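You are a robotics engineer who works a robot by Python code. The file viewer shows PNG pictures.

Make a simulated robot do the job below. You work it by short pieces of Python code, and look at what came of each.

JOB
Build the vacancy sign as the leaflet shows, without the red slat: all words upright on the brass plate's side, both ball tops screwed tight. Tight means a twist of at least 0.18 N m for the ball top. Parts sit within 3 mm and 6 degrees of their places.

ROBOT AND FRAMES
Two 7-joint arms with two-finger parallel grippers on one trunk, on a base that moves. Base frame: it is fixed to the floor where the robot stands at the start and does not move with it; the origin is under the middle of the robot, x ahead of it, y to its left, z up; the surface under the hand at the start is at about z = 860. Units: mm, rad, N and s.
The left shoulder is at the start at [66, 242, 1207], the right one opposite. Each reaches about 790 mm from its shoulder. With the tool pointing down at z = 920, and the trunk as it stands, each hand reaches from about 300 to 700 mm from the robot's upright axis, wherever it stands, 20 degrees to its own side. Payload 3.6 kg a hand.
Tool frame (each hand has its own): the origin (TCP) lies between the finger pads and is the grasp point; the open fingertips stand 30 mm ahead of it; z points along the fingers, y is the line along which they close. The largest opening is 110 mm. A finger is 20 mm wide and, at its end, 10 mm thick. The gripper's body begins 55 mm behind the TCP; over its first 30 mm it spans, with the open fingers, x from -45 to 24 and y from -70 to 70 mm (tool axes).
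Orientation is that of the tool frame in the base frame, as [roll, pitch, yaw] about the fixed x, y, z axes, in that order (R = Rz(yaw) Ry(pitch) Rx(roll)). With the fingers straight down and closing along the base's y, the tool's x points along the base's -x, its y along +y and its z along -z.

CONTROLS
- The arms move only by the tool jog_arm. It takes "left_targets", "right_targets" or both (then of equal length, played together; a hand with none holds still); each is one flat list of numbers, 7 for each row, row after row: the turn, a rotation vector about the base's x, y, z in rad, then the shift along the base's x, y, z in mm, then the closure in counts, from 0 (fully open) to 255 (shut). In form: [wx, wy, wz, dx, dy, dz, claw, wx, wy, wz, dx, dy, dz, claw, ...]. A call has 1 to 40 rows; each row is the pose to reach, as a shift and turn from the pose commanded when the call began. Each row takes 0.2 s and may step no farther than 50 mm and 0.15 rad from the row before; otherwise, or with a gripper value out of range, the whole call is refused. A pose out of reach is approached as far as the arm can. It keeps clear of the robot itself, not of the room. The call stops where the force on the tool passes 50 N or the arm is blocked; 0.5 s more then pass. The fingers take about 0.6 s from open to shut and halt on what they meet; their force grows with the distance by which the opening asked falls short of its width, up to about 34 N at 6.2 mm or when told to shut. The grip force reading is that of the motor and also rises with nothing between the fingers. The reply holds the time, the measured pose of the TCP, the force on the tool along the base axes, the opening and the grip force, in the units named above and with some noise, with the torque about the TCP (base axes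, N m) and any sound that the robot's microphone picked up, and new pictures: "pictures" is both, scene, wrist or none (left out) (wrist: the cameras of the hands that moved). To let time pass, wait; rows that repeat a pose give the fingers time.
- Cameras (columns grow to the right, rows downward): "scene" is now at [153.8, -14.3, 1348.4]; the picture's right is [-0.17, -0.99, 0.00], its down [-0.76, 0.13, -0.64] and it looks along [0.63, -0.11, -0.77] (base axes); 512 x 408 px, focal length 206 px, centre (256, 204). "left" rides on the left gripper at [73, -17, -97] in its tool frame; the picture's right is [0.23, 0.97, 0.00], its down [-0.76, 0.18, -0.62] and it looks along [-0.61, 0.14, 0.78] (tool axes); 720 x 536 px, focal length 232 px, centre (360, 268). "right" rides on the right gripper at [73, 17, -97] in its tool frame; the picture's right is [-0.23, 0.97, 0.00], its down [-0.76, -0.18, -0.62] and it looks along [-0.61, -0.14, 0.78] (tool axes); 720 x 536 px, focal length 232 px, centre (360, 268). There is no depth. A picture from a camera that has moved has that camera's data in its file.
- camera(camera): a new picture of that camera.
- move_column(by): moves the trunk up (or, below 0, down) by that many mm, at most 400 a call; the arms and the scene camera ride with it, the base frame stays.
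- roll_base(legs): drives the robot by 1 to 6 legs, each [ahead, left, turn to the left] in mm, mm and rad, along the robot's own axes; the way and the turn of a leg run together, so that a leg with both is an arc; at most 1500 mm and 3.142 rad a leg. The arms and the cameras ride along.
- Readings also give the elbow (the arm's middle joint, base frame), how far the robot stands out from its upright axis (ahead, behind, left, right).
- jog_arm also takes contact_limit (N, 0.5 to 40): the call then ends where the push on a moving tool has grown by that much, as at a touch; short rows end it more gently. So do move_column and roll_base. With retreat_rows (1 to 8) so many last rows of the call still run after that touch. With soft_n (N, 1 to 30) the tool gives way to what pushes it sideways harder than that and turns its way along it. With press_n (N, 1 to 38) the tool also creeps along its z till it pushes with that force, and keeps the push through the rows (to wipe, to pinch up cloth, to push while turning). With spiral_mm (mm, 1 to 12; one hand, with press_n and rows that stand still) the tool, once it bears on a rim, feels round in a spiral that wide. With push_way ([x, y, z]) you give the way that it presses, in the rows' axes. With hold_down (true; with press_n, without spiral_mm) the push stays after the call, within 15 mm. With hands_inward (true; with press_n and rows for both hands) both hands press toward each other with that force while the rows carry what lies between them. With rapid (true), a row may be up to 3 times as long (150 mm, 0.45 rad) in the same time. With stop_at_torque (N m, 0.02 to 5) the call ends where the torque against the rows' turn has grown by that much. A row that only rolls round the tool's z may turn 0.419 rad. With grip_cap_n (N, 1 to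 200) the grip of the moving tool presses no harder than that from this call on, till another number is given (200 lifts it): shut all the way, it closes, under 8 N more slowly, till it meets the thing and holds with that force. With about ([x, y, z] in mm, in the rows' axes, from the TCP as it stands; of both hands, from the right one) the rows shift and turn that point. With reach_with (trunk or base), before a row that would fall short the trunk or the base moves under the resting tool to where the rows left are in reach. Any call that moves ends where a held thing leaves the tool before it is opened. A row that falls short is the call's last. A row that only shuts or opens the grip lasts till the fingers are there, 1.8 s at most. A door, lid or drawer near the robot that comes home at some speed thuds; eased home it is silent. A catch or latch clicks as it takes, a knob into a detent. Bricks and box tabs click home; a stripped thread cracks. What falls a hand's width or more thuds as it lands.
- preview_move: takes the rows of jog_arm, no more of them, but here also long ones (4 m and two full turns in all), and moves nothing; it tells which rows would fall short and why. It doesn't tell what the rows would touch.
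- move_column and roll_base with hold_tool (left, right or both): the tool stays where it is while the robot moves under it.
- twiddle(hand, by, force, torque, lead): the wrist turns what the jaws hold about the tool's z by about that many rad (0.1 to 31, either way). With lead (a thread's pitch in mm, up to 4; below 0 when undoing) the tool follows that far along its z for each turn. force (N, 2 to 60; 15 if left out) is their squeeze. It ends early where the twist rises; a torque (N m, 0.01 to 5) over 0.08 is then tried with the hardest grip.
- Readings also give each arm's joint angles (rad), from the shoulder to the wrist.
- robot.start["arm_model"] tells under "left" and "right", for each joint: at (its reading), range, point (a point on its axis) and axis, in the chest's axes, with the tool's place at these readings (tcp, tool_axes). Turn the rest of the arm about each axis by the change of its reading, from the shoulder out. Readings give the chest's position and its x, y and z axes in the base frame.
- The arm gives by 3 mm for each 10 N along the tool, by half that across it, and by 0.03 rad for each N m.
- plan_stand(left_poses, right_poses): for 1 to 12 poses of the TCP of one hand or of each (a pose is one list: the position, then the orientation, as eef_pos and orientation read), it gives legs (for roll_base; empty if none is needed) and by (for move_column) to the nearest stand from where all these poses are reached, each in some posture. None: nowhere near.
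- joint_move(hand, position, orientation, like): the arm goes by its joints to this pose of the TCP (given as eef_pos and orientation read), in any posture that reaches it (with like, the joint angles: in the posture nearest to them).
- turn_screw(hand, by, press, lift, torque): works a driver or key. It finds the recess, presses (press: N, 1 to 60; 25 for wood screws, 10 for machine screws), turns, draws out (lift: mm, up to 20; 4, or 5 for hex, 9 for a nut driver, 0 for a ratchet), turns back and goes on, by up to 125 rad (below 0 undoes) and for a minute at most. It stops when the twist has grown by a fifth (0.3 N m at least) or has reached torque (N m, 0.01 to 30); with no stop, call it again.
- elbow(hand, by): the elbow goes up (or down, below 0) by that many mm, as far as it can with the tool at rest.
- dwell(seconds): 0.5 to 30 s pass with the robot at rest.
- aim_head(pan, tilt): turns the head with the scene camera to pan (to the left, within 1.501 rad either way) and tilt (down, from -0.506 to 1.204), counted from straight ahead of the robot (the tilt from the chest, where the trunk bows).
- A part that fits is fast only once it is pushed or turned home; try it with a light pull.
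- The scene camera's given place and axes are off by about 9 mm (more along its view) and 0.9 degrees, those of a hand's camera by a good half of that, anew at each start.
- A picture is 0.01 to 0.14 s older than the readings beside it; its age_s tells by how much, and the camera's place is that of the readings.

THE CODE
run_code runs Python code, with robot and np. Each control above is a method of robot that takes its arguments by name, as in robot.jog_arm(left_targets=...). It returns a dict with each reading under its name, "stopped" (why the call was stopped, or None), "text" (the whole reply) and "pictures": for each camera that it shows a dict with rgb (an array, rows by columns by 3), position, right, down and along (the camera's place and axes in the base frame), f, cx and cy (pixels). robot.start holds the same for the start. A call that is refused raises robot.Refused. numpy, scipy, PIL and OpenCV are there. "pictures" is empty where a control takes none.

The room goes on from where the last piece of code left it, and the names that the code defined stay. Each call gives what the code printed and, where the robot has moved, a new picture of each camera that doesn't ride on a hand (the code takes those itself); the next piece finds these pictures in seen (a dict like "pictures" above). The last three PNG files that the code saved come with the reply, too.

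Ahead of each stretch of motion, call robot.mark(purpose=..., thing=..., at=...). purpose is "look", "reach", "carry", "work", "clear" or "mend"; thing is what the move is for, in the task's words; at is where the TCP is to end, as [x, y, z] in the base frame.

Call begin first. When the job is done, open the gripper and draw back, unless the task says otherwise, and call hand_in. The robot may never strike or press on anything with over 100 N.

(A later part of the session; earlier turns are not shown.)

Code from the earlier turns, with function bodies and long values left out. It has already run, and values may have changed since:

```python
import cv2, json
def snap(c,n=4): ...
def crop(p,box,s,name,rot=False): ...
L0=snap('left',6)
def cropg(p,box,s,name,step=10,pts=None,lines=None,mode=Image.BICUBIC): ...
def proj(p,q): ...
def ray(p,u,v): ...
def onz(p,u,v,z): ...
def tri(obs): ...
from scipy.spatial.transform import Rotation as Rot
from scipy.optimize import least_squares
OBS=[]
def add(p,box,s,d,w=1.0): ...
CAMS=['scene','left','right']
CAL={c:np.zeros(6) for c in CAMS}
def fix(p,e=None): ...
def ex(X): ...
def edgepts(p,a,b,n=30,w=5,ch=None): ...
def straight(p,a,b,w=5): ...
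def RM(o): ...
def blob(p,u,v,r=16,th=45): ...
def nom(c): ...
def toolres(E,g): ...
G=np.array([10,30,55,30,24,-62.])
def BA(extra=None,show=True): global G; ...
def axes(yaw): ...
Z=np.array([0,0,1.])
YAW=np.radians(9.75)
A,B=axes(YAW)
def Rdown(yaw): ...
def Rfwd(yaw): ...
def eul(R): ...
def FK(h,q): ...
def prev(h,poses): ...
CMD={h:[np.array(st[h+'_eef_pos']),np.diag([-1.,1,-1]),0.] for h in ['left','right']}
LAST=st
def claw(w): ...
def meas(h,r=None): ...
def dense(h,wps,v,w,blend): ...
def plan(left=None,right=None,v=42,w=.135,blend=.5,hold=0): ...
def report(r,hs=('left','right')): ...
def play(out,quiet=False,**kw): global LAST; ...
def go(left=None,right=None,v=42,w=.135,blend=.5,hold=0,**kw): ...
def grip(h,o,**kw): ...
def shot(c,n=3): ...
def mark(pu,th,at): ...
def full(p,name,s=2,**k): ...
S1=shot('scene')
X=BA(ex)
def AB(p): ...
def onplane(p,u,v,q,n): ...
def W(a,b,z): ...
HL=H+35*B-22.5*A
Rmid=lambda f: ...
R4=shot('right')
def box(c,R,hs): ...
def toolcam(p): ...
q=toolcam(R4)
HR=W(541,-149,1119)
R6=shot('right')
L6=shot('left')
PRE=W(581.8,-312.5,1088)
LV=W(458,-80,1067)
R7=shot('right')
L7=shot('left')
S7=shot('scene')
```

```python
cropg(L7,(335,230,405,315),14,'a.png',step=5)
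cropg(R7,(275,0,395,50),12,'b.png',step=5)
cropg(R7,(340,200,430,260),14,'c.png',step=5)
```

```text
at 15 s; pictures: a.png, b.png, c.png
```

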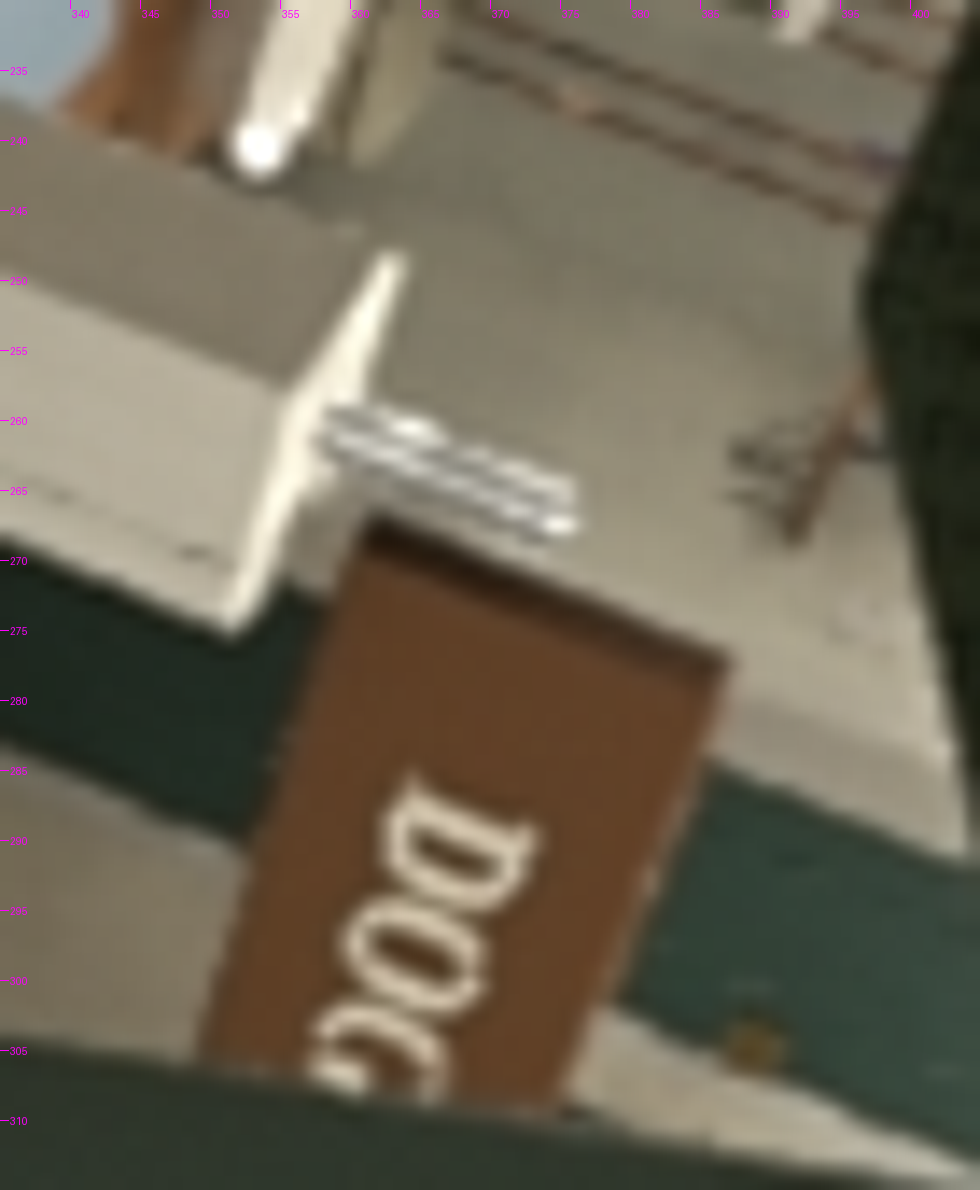

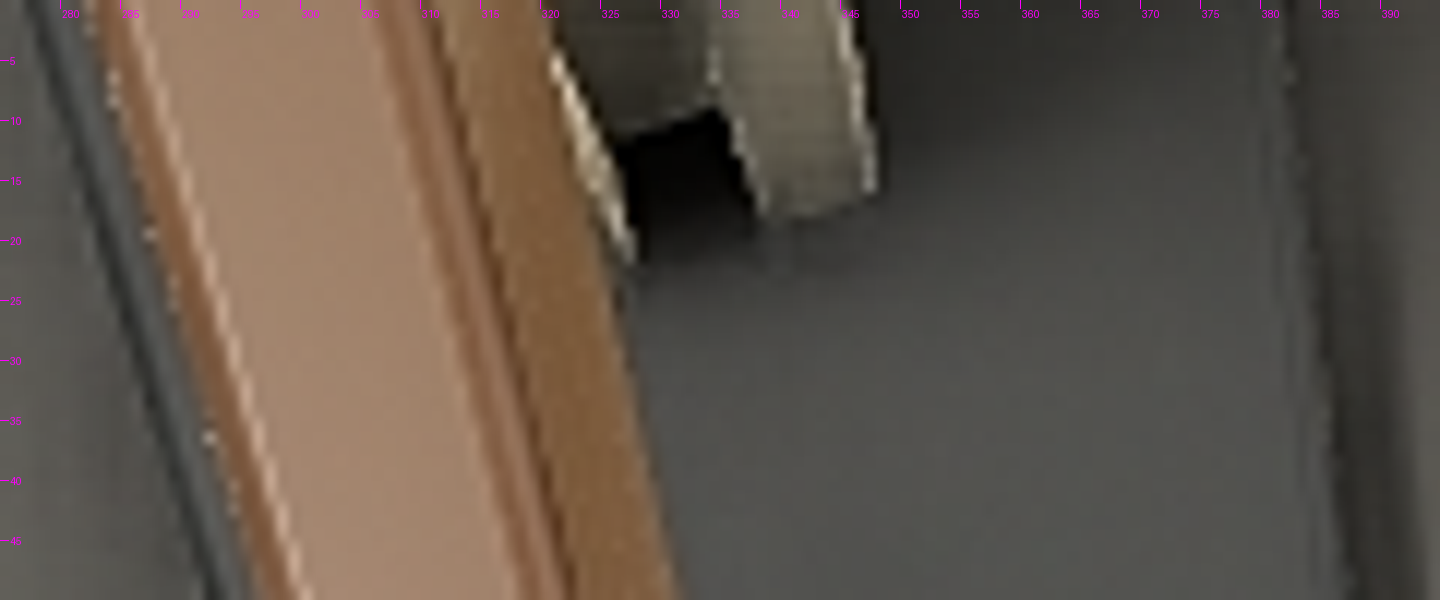

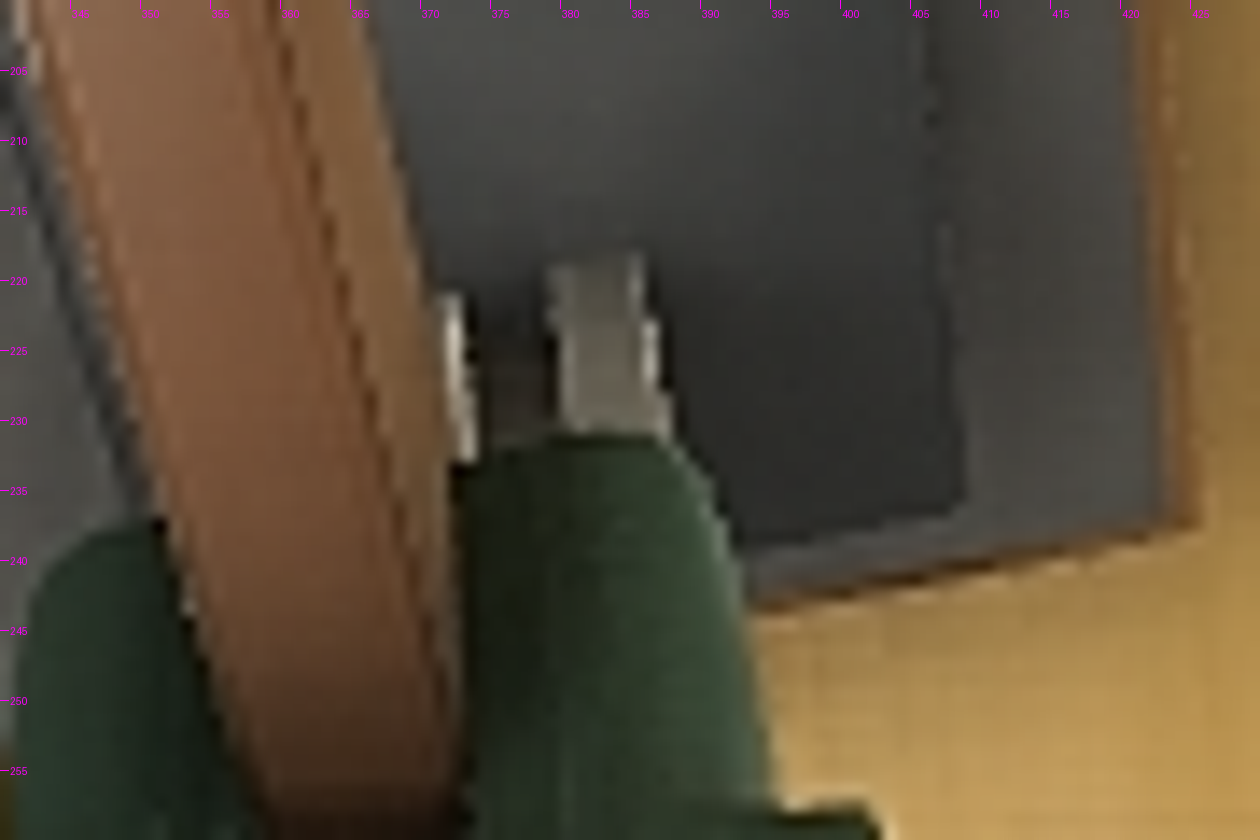

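```python
cropg(R7,(150,10,340,320),4.5,'a.png')
cropg(R6,(380,155,450,255),12,'b.png',step=5)
cropg(L7,(90,135,290,300),7,'c.png')
```

```text
at 15 s; pictures: a.png, b.png, c.png
```

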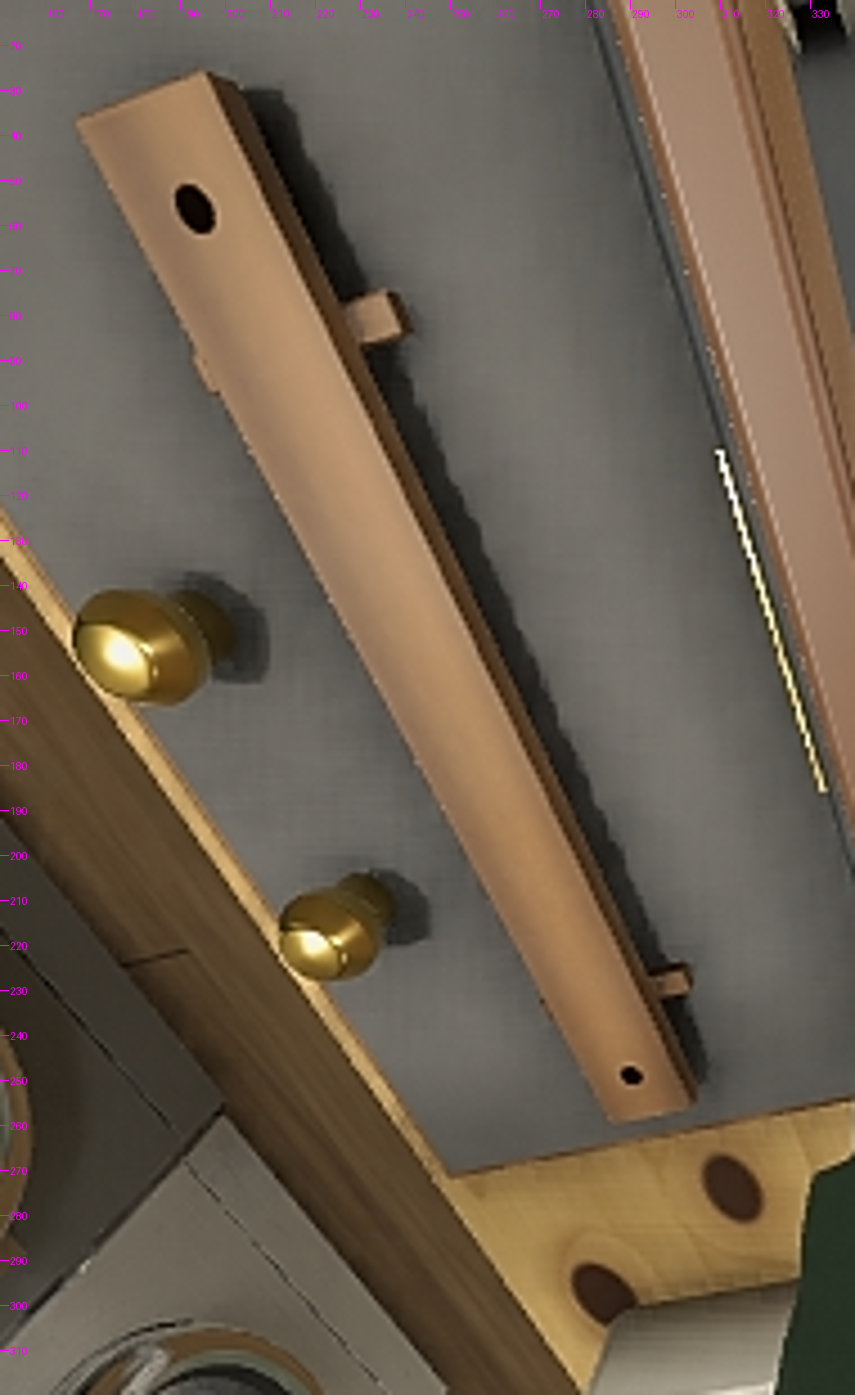

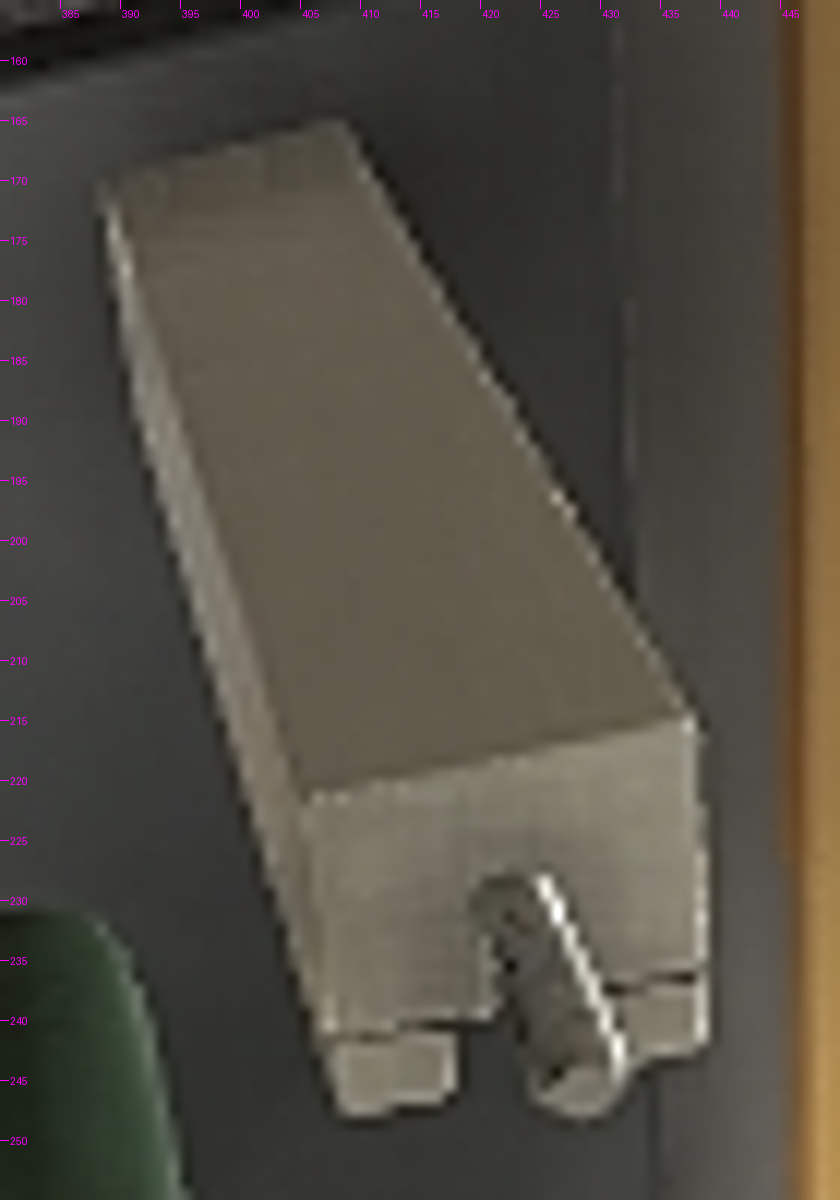

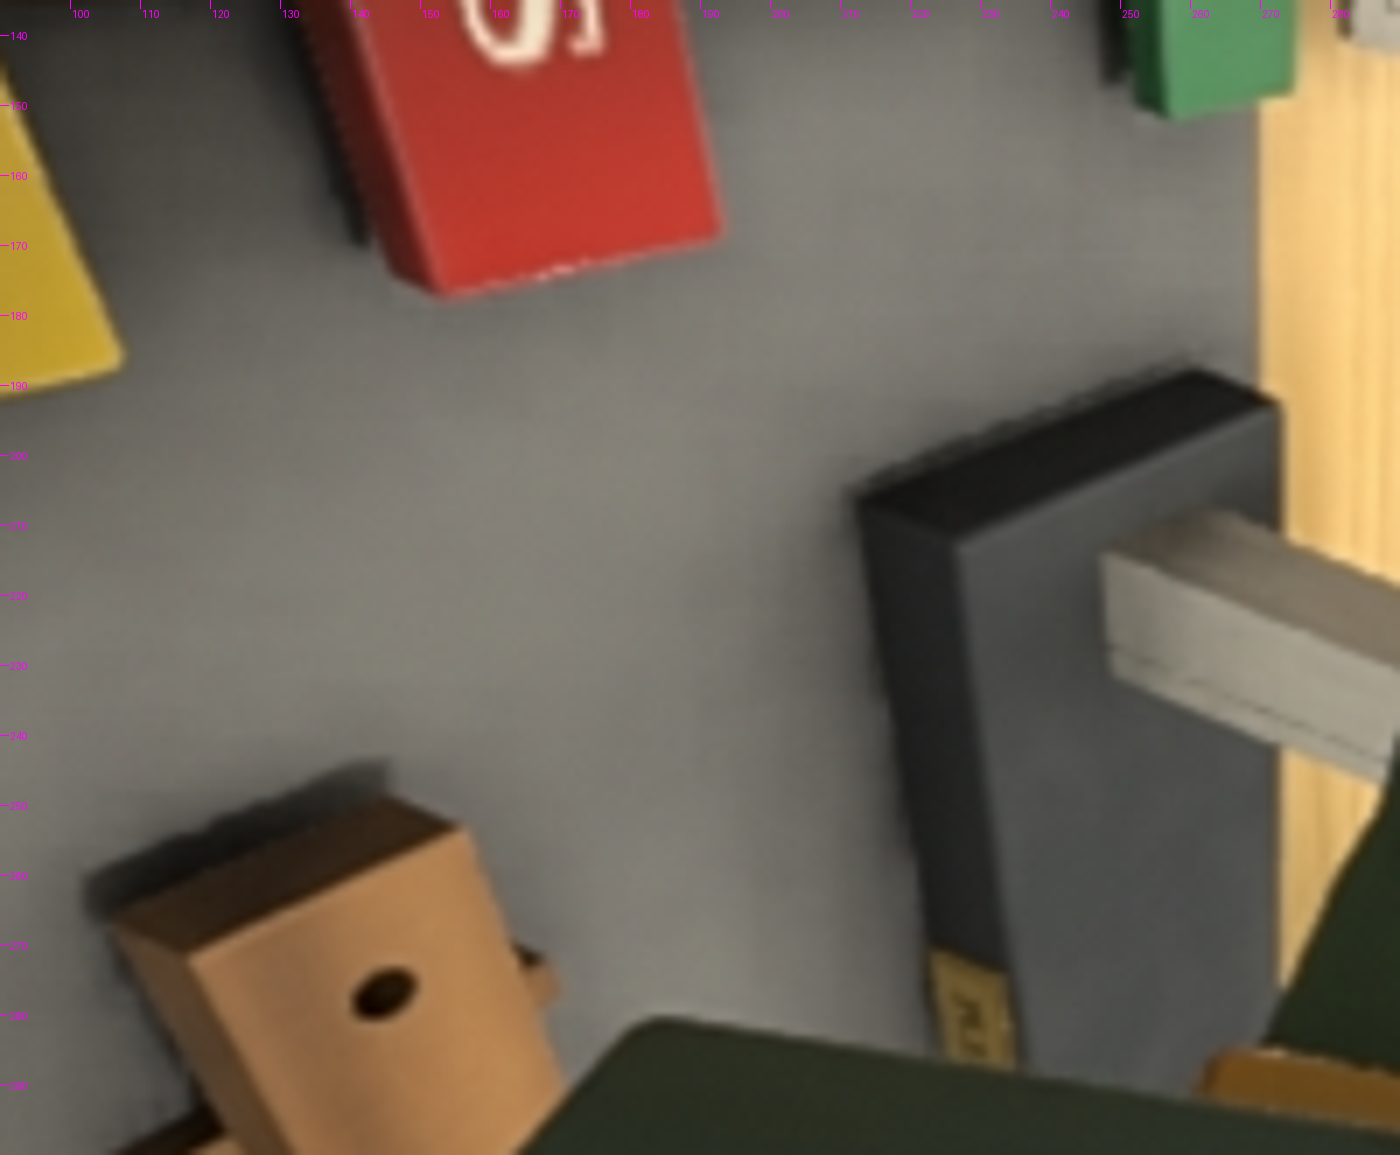

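```python
add(L7,(335,230),14,dict(pLFL=(390,250),pLNL=(286,393),pLNR=(226,634),sL=(563,517)))
add(L7,(90,135),7,dict(yFR=(128,365),dNR=(443,298),dFR=(725,237),gNR=(1172,119),gFR=(1295,93),bNL=(955,545),bFL=(1279,402),qLNL=(1100,550),qLNR=(1113,675),qLFL=(1222,508),rNL=(187,958),rFL=(463,826),hL=(384,995)))
add(R7,(150,10),4.5,dict(rNL=(75,122),rFL=(205,71),hL=(195,208),hR=(631,1075),rNR=(612,1125),rFR=(693,1108),knot=(732,1188),ballL=(140,647),ballR=(330,935)))
add(R7,(275,0),12,dict(qLgN=(637,265),qLgF=(765,225),qLFR=(880,193),qLbF=(718,107)))
add(R7,(340,200),14,dict(qRgN=(463,288),qRgF=(550,267),qRFL=(643,250),bFR=(968,510)))
add(R6,(380,155),12,dict(pLNL=(299,794),pLFL=(698,712),pLNR=(340,1120),pLFR=(710,1050),pLgN=(457,1100),sL=(577,1088),qLNL=(100,176),qLFL=(343,117)))
add(R6,(0,0),2,dict(hL=(613,401.5),gNR=(815,207),gFR=(878,190)),.7)
add(L0,(0,165),20,dict(pRgN=(735,465),pRbN=(630,462),pRbF=(750,600),pRgF=(855,600)))
add(S7,(230,90),11,dict(sL=(240,463),sR=(1122,313),pLNL=(210,604),pLNR=(317,582),pLFL=(177,541),qRNL=(926,905),qRNR=(1007,889),bNR=(1083,946)))
def frame_pts(m):
    a,b,yaw,z0,z1,zs,hw,Bo,Bi,Bs,gw,Bg,bw,bl=m
    u,v=axes(yaw);c=a*A+b*B;D={}
    for s,sg in [('L',1),('R',-1)]:
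        D['s'+s]=c+sg*Bs*v+zs*Z
        for pq,z in [('p',z1),('q',z0)]:
            for nf,sa in [('N',-1),('F',1)]:
                for lr in 'LR': D[pq+s+nf+lr]=c+sa*hw*u+sg*(Bo if lr==s else Bi)*v+z*Z
                D[pq+s+'g'+nf]=c+sa*gw*u+sg*Bi*v+z*Z
                D[pq+s+'b'+nf]=c+sa*gw*u+sg*Bg*v+z*Z
        for nf,sa in [('N',-1),('F',1)]: D['b'+nf+s]=c+sa*bw*u+sg*bl*v+z0*Z
    return D
FM=np.array([581.8,-281.8,YAW,894,1040,1062,13,119,94,109,4.7,101,42,130])
def BA2():
    global G,FM
    fp=frame_pts(FM)
    names=sorted({o[1] for o in OBS}); names=[n for n in names if sum(o[1]==n for o in OBS)>1 and n not in fp]
    X0=np.array([tri([(fix(o[0]),o[2],o[3]) for o in OBS if o[1]==n])[0] for n in names])
    alln=names+list(fp)
    pics=list({id(o[0]):o[0] for o in OBS}.values());grp=[]
    for p in pics:
        oo=[o for o in OBS if o[0] is p and o[1] in alln]
        grp.append((p,[alln.index(o[1]) for o in oo],np.array([o[2:4] for o in oo]),np.array([o[4] for o in oo])))
    n0=24+6*len(pics);n1=n0+len(FM)
    def res(x):
        E={c:x[6*i:6*i+6] for i,c in enumerate(CAMS)}
        XX=np.r_[x[n1:].reshape(-1,3),np.array(list(frame_pts(x[n0:n1]).values()))];X=dict(zip(alln,XX));r=[]
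        for j,(p,ix,uv,w) in enumerate(grp):
            de=x[24+6*j:30+6*j]
            r.append(((proj(fix(p,E[p['cam']]+de),XX[ix]).T-uv)*w[:,None]/.35).ravel())
            k=.3 if p['cam']=='scene' else 1
            r.append(de[:3]/.45/k);r.append(de[3:]/.002/k)
        for c in CAMS:
            s=1 if c=='scene' else .55
            r.append(E[c][:3]/(12*s)); r.append(E[c][3:]/(0.015*s))
        r.append(toolres(E,x[18:24]))
        zs=np.array([X[k][2] for k in X if k[0] in 'gwdyu' and len(k)==3]);r.append((zs-zs.mean())/.3)
        zs=np.array([X[k][2] for k in ['hL','hR','rNL','rNR','rFL','rFR']]);r.append((zs-zs.mean())/.2)
        r.append([(np.linalg.norm(X['hL']-X['hR'])-np.linalg.norm(X['sL']-X['sR']))/.2])
        return np.concatenate(r)
    s=least_squares(res,np.concatenate([CAL[c] for c in CAMS]+[G,np.zeros(6*len(pics)),FM,X0.ravel()]),loss='soft_l1',x_scale='jac',max_nfev=30)
    for i,c in enumerate(CAMS): CAL[c]=s.x[6*i:6*i+6]
    G=s.x[18:24];FM=s.x[n0:n1]
    for j,p in enumerate(pics): p['de']=s.x[24+6*j:30+6*j]
    X=dict(zip(names,s.x[n1:].reshape(-1,3)));X.update(frame_pts(FM))
    print(CAL,G,'rms',np.sqrt(np.mean(s.fun**2)));print(s.x[24:n0].reshape(-1,6)*[1,1,1,1000,1000,1000]);print(FM,np.degrees(FM[2]))
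    return X
X=BA2()
def fx(p): return fix(p,CAL[p['cam']]+p.get('de',0))
def toolpose(p):
    q=fx(p);n=fix(nom(p['cam']));Mq=np.array([q['right'],q['down'],q['along']]).T;Mn=np.array([n['right'],n['down'],n['along']]).T
    R=Mq@Mn.T;return q['position']-R@n['position'],R
t,R=toolpose(R7);print('tool',AB(t),AB(meas('right')[0]),1000*Rot.from_matrix(R@Rdown(FM[2]).T).as_rotvec())
fa=t-4*A
print('left end',[AB(onplane(fx(L7),335+x/14,230+y/14,fa,A)) for x,y in [(358,553),(722,690)]],[AB(onplane(fx(L7),335+x/14,230+y/14,fa+8*A,A)) for x,y in [(372,512),(735,652)]])
print('scene',[AB(onplane(fx(S7),230+x/11,90+y/11,fa,A)) for x,y in [(281,394),(281,537),(1113,258),(1071,396)]])
q=toolcam(R7)
print([onz(q,*uv,z) for uv,z in [((275+92/12,0),6),((275+425/12,0),6),((275+537/12,0),42),((340+22/14,200),6),((340+270/14,200),6),((340+358/14,200),42)]])
for k in ['hL','hR','rNL','rFR','ballL','ballR','knot','uNL']:print(k,AB(X[k]))
```

```text
{'scene': array([-11.058,   2.822,  27.119,   0.006,   0.011,  -0.013]), 'left': array([-3.484,  1.852,  0.403, -0.004,  0.004, -0.002]), 'right': array([-4.379, -7.494,  4.812,  0.007, -0.006, -0.001])} [  9.494  29.627  45.268  24.822  22.871 -63.081] rms 1.037567437569208
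[[ 0.003  0.005  0.022  0.055  0.055  0.135]
 [-1.22   0.462 -0.436 -0.282 -0.192 -2.111]
 [-0.254  0.028 -0.332  0.235  0.502  0.501]
 [ 0.37   0.34   0.03  -2.216  0.375  2.161]
 [-0.568 -1.133  0.188 -0.808 -0.921 -0.692]
 [ 0.109  0.266 -0.672  0.571  0.239 -0.226]
 [-0.015 -0.408 -0.19   2.212 -1.146  0.436]
 [ 0.91  -0.279 -0.086  1.019  0.708 -0.342]
 [ 0.009  0.024  0.015 -0.293  0.039  0.002]]
[ 581.659 -282.271    0.171  895.429 1040.24  1062.965   12.839  119.618
   94.03   108.791    4.583  100.199   41.055  130.638] 9.776532093774351
tool [ 581.7 -312.8 1089.3] [ 580.3 -313.7 1088.6] [ 2.454  1.307 -1.544]
left end [array([ 577.7, -182.1, 1047.7]), array([ 577.7, -180.6, 1081.1])] [array([ 585.7, -183.5, 1046.5]), array([ 585.7, -182.4, 1080.8])]
scene [array([ 577.7, -181. , 1081.1]), array([ 577.7, -181.6, 1047.6]), array([ 577.7, -380.6, 1080.4]), array([ 577.7, -380.6, 1046.9])]
[array([99.287, -3.448,  6.   ]), array([97.542,  3.915,  6.   ]), array([104.778,   3.769,  42.   ]), array([41.452, -3.439,  6.   ]), array([39.749,  3.843,  6.   ]), array([24.984,  3.819, 42.   ])]
hL [ 449.2 -179.2  890.8]
hR [ 449.2 -396.8  890.8]
rNL [ 434.3 -162.6  890.7]
rFR [ 464.1 -413.1  890.7]
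ballL [ 386.2 -247.3  898.2]
ballR [ 386.6 -327.3  897.9]
knot [ 450.1 -473.4  859.7]
uNL [361.2  94.8 886.7]
at 15 s; pictures: none, as the robot has not moved
```

```python
def creep(h,steps,shift=np.zeros(3),R=None,lim=3,**kw):
    p,R0_,c=CMD[h];R=R0_ if R is None else R
    return play({h:[(p+shift-d*Z,R,c) for d in np.cumsum(steps)]},contact_limit=lim,**kw)
mark('carry','brown slat',W(581.8,-313.3,937))
r=creep('right',[3,2,1.5,1.5,1.5,1.5,2,3],shift=-.8*B)
R8=shot('right');L8=shot('left');S8=shot('scene')
cropg(L8,(335,230,405,315),10,'a.png',step=5);cropg(S8,(230,90,350,200),8,'b.png')
```

```text
t 16.7 stopped: None []
  right [ 625.4 -211.4 1072.2] err [-1.1 -1.2  0.2] [1.7 1.9 2. ] F [-1.0, 0.2, 0.3] M [-0.02, -0.03, -0.01] open 6.8 33.6
at 17 s; pictures: scene, a.png, b.png
```

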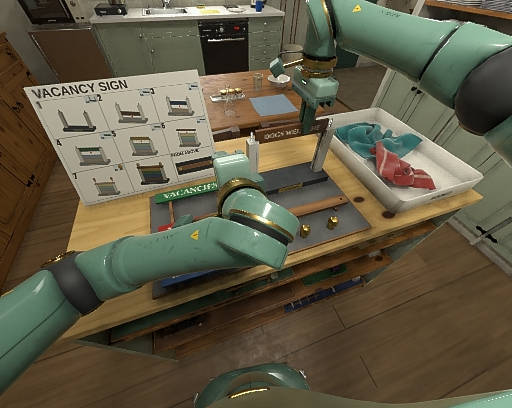

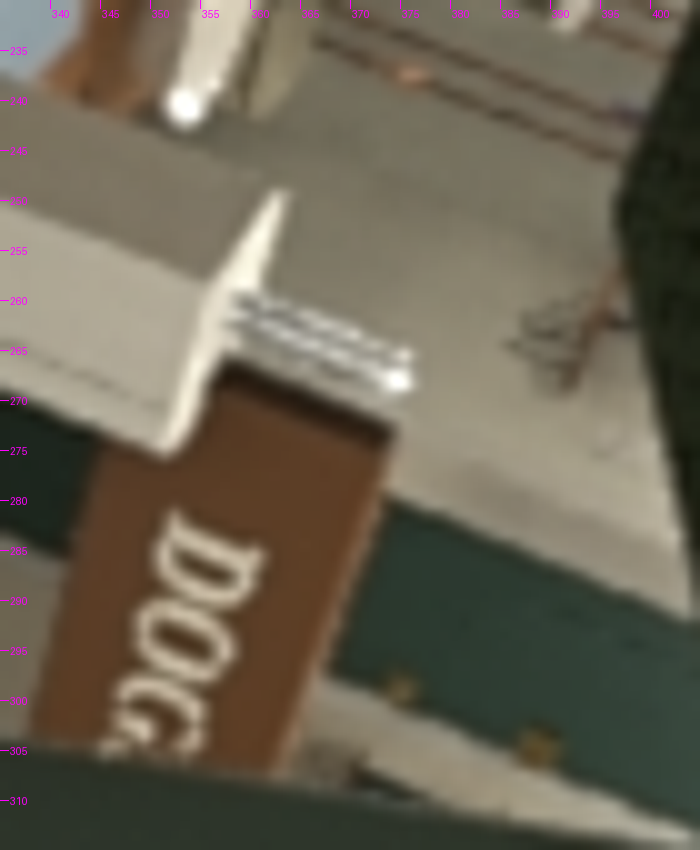

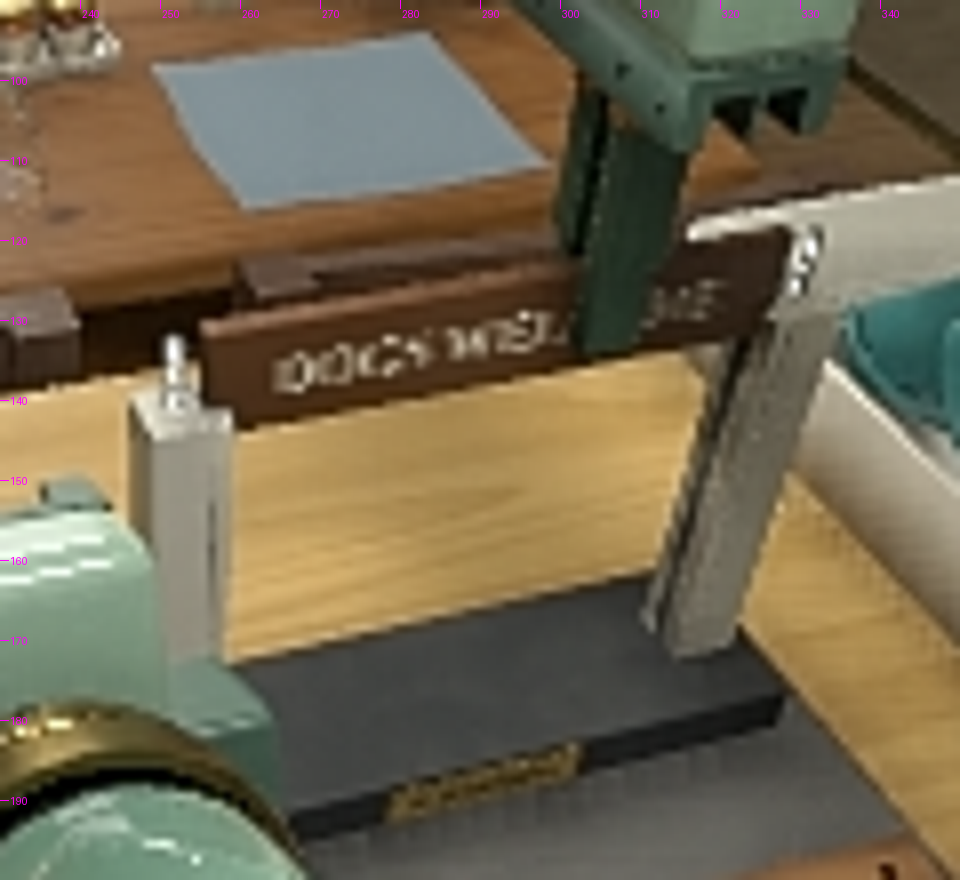

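```python
INS=CMD['right'][0].copy()
r=creep('right',[10]*12+[7,3,1.5,1.5,1.5,1.5,1.5,1.5,1.5],lim=5)
R9=shot('right');L9=shot('left');S9=shot('scene')
full(L9,'a.png');cropg(S9,(230,90,350,200),8,'b.png');full(R9,'c.png')
```

```text
t 21.0 stopped: stopped in row 10 (right hand): the force on the tool changed by as much as was asked; the commanded pose now lies on the row's line, as far along as the tool got []
  right [ 625.6 -210.8  986.8] err [-0.9 -0.6 55.3] [1.9 0.9 2. ] F [1.6, 0.0, 0.4] M [0.0, -0.03, 0.03] open 6.8 33.7
at 21 s; pictures: scene, a.png, b.png, c.png
```

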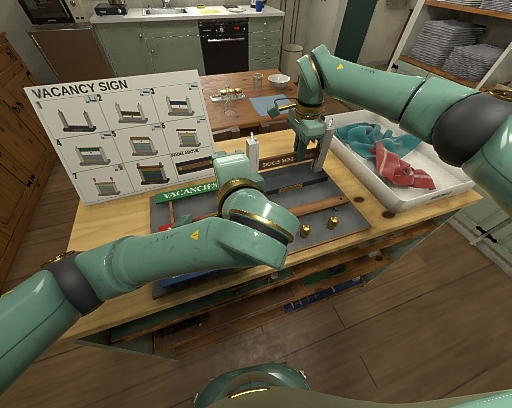

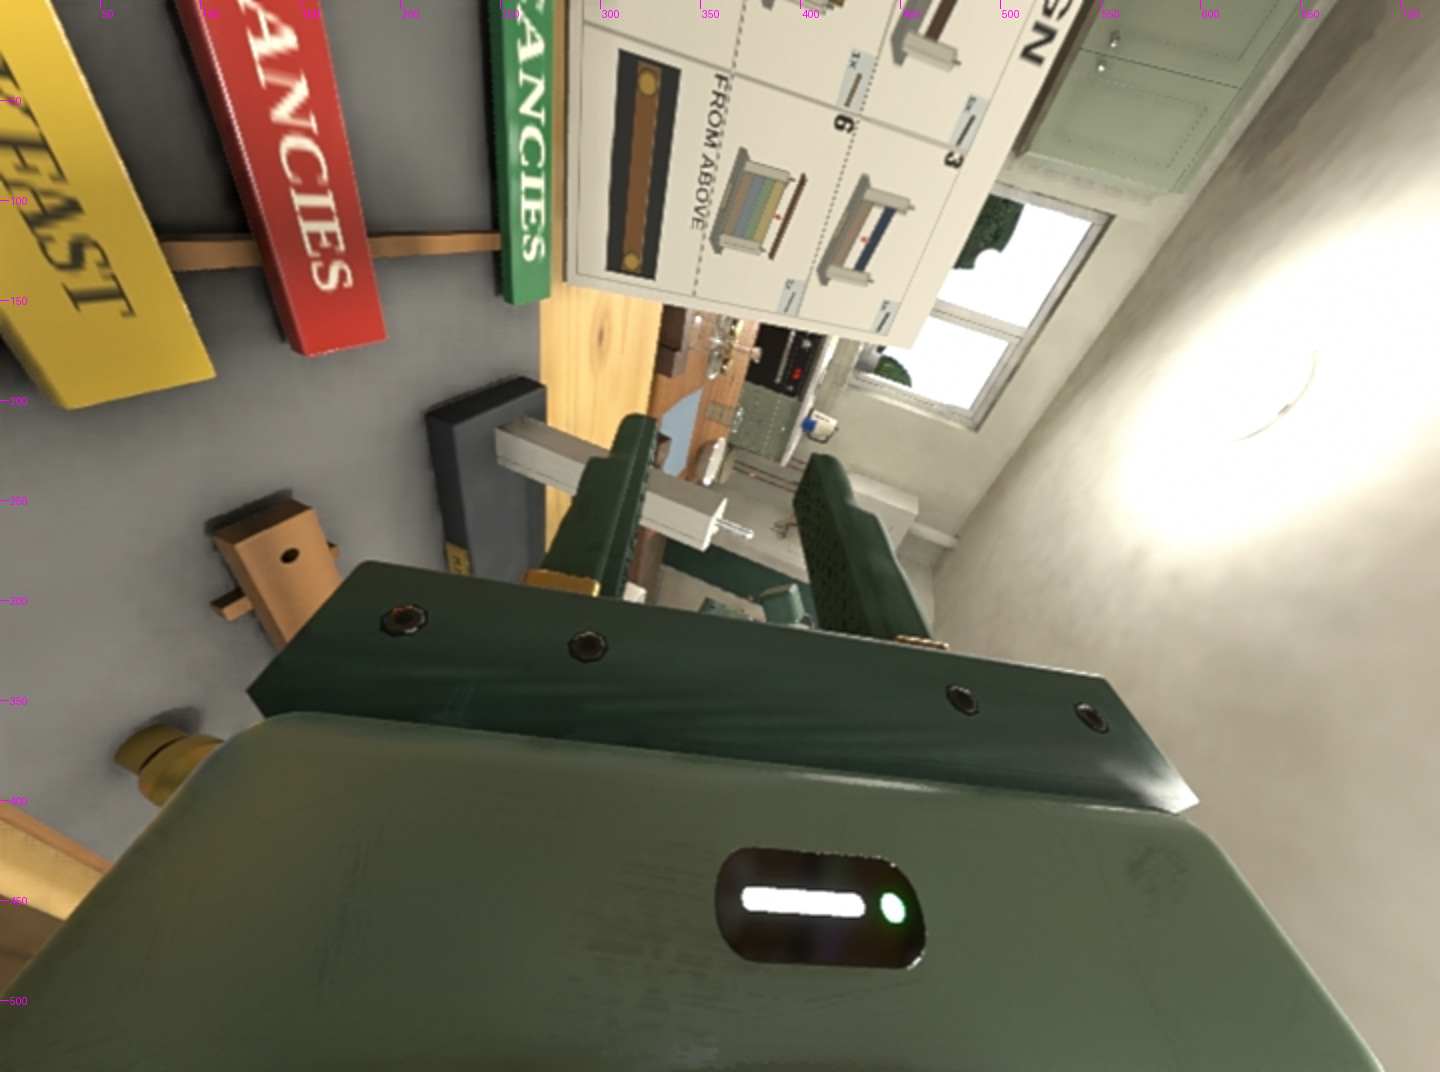

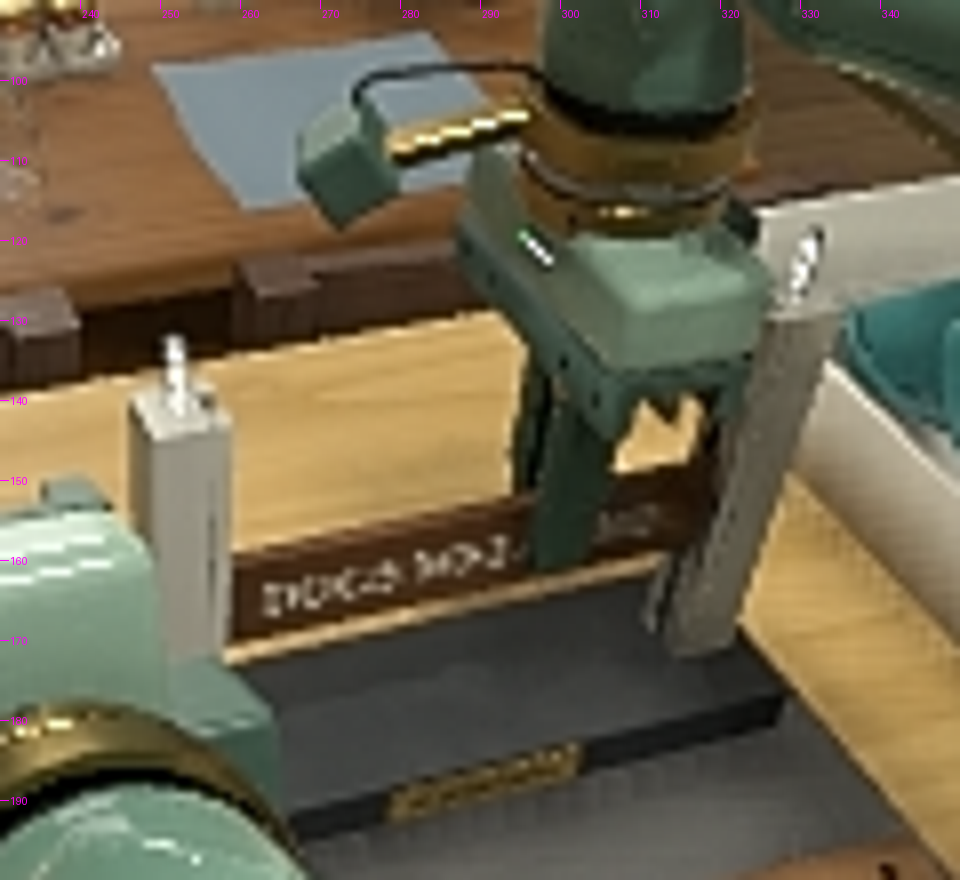

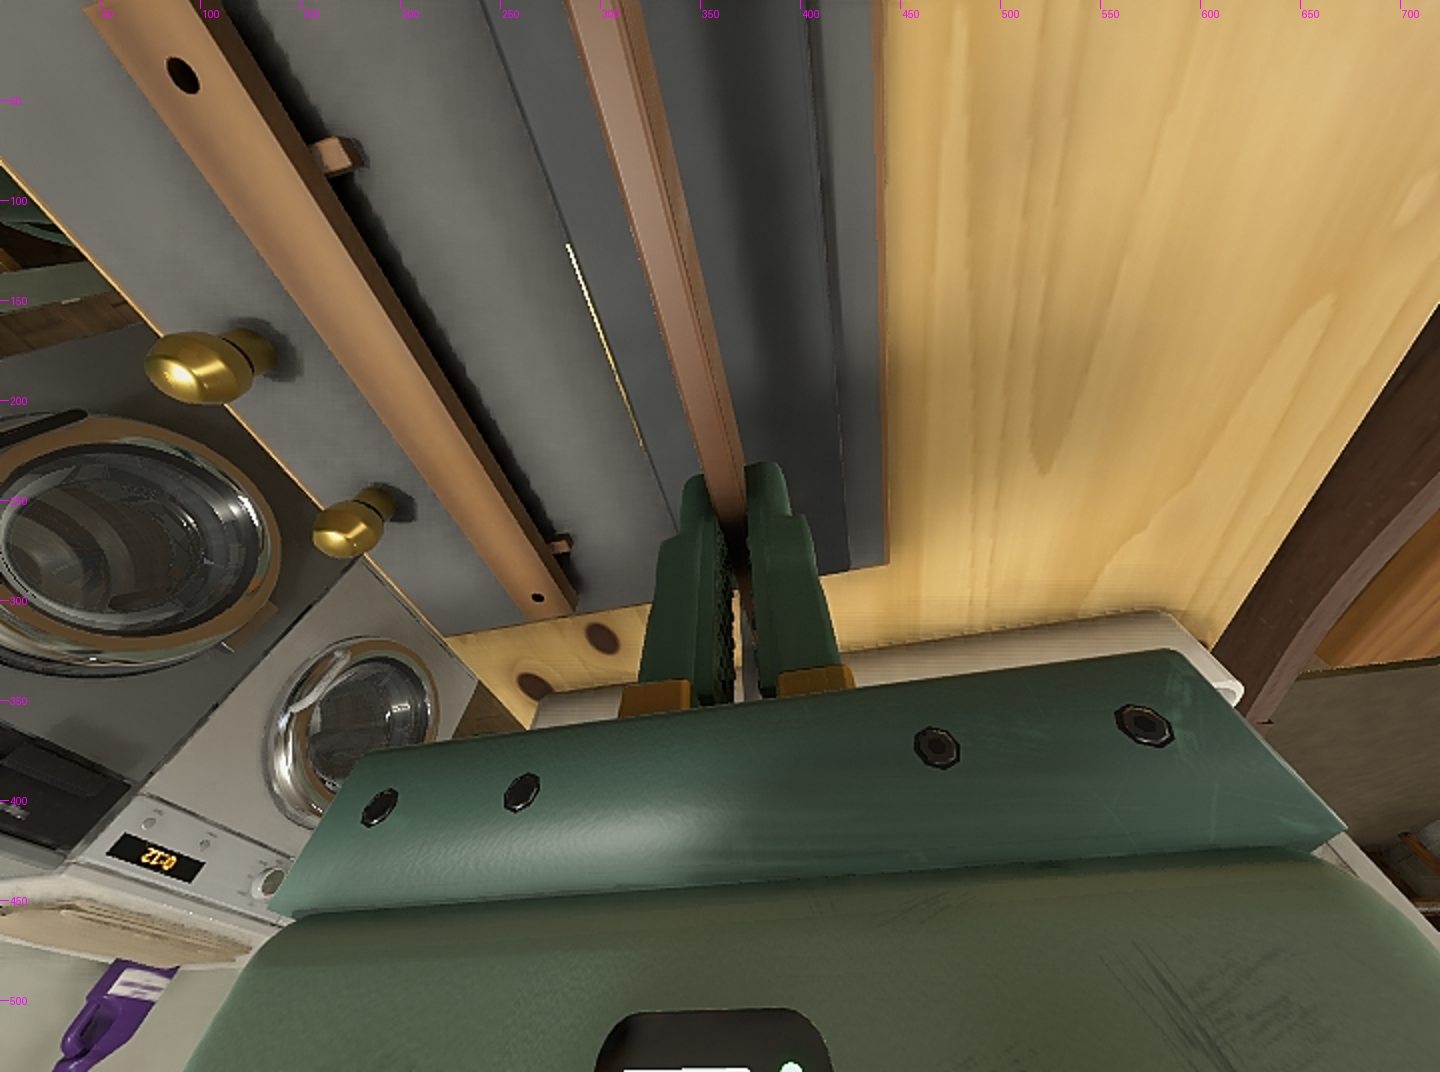

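```python
t,R=meas('left',L6['r'])
for a,b in [((412,461),(318,556)),((500,441),(422,535)),((506,405),(437,480)),((412,298),(218,376))]:
    x,e=tri([(fix(R4),a[0]/2,a[1]/2),(fx(R6),b[0]/2,b[1]/2)]);print(R.T@(x-t),e)
for uv in [(318,556),(422,535)]:
    print([ (R.T@(onz(fx(R6),uv[0]/2,uv[1]/2,t[2]+y)-t)).round(1) for y in (10,20,30)])
def shift(p,q,box):
    x0,y0,x1,y1=box
    a=cv2.cvtColor(p['rgb'],cv2.COLOR_RGB2GRAY).astype(np.float32)[y0:y1,x0:x1];b=cv2.cvtColor(q['rgb'],cv2.COLOR_RGB2GRAY).astype(np.float32)
    M=np.array([[1,0,x0],[0,1,y0]],np.float32)
    cc,M=cv2.findTransformECC(a,b,M,cv2.MOTION_TRANSLATION,(3,100,1e-5),None,1);return (M[:,2]-[x0,y0]).round(2),round(cc,3)
for bx in [(243,128,262,150),(274,180,306,196),(318,170,334,186),(350,192,368,207),(296,220,342,242)]: print(shift(S1,S9,bx))
cropg(S9,(295,100,345,160),16,'a.png')
print(LAST['text'])
```

```text
[-45.219  10.745 -97.103] [array([0.6, 0.4]), array([-0.9, -0.5])]
[-42.373  16.685 -57.552] [array([-0.3, -0.2]), array([0.5, 0.3])]
[-36.187  -1.159 -58.896] [array([-0.2, -0.1]), array([0.2, 0.2])]
[  5.71   44.103 -41.978] [array([-0.3, -0.4]), array([0.6, 0.6])]
[array([-46.3,   9.5, -98.5]), array([-40.5,  19.6, -85.3]), array([-34.8,  29.7, -72.2])]
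[array([-46.2,   9.7, -64.5]), array([-40.4,  19.7, -54.7]), array([-34.6,  29.8, -45. ])]
(array([-0.29,  0.42]), 0.905)
(array([ 0.2 , -0.12]), 0.743)
(array([-0.1 , -0.09]), 0.977)
(array([-0.16,  0.06]), 0.986)
(array([ 0.01, -0.01]), 0.887)
time: 21.0
left_eef_pos: [466.0, -1.2, 1067.4]
left_orientation: [1.916, 0.001, 1.741]
left_wrist_force: [0.0, -0.4, -0.1]
left_moment: [0.03, -0.02, 0.03]
left_opening: 46.7
left_grasp_force: 0.1
left_joint angles: [1.019, 0.061, -1.29, 2.058, 0.827, -2.77, 0.848]
left_elbow: [315.6, 231.1, 1015.9]
right_eef_pos: [625.6, -210.8, 986.8]
right_orientation: [-3.141, -0.002, 1.743]
right_wrist_force: [1.6, 0.0, 0.4]
right_moment: [0.0, -0.03, 0.03]
right_opening: 6.8
right_grasp_force: 33.7
right_joint angles: [1.628, 0.398, -1.532, 0.948, -2.225, 1.869, -1.787]
right_elbow: [361.2, -337.9, 1188.0]
right joints allow a turn about the tool's z of: [5.061, -1.222]
trunk travel left (down, up): [-323.0, 441.0]
robot x, y, heading: [3.9, 1.0, -0.004]
stands out: [685.0, 270.0, 304.0, 402.0]
chest position: [46.6, 0.6, 1209.7]
chest axes: [[0.9917, 0.0, -0.1287], [0.0, 1.0, 0.0001], [0.1287, -0.0001, 0.9917]]
head pan, tilt: [-0.168, 0.88]
stopped in row 10 (right hand): the force on the tool changed by as much as was asked; the commanded pose now lies on the row's line, as far along as the tool got
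at 21 s; pictures: a.png
```

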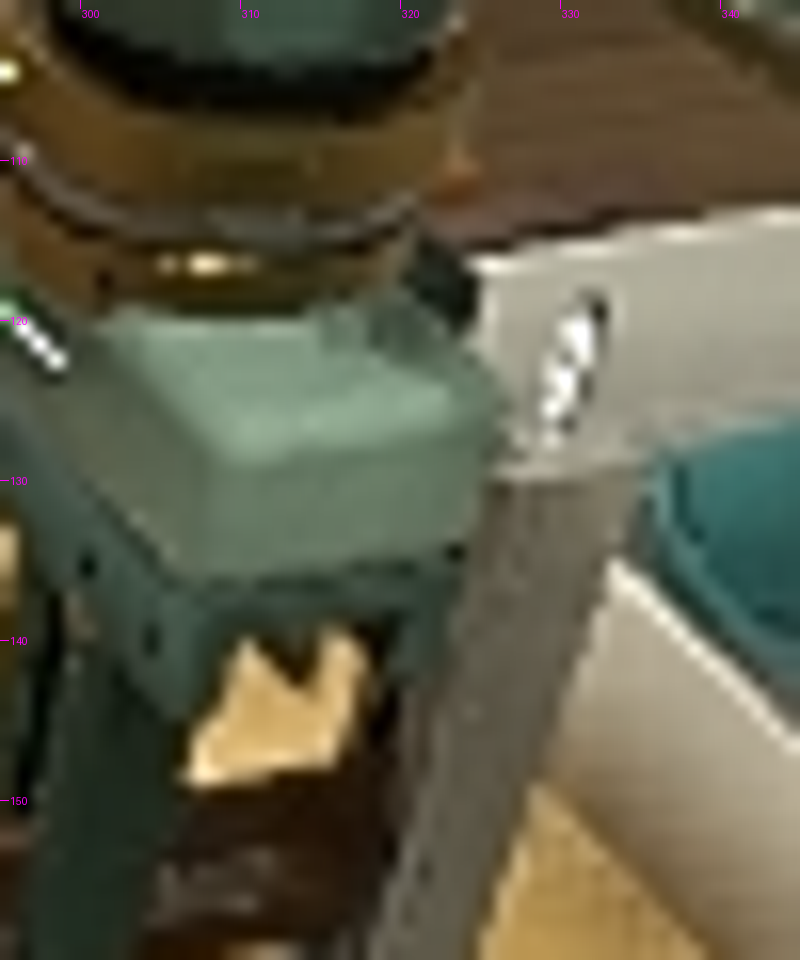

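```python
CMD['right'][0]=np.array([INS[0],INS[1],986.6]);CMD['right'][1]=Rdown(YAW)
def creep(h,steps,shift=np.zeros(3),R=None,lim=3,**kw):
    p,R0_,c=CMD[h];R=R0_ if R is None else R;dz=meas(h)[0][2]-p[2]
    r=play({h:[(p+shift-d*Z,R,c) for d in np.cumsum(steps)]},quiet=True,contact_limit=lim,**kw)
    if r['stopped']:
        q=p+shift;q[2]=meas(h)[0][2]-.3*max(0,r[h+'_wrist_force'][2]);CMD[h]=[q,R,c]
    report(r,[h]);return r
r=creep('right',[8,10,10,9,6,3,1.5,1.5,1.5,1.5,1.5,1.5,1.5],shift=.6*A,lim=6)
S10=shot('scene');R10=shot('right');L10=shot('left')
cropg(S10,(230,90,350,200),8,'b.png');cropg(L10,(200,170,430,320),5,'a.png')
```

```text
t 24.5 stopped: stopped in row 11 (right hand): the force on the tool changed by as much as was asked; the commanded pose now lies on the row's line, as far along as the tool got []
  right [ 626.1 -210.5  937.4] err [-0.9 -0.4  0.6] [1.9 0.9 2. ] F [0.5, 0.0, 2.1] M [0.01, 0.01, 0.0] open 6.8 34.2
at 24 s; pictures: scene, b.png, a.png
```

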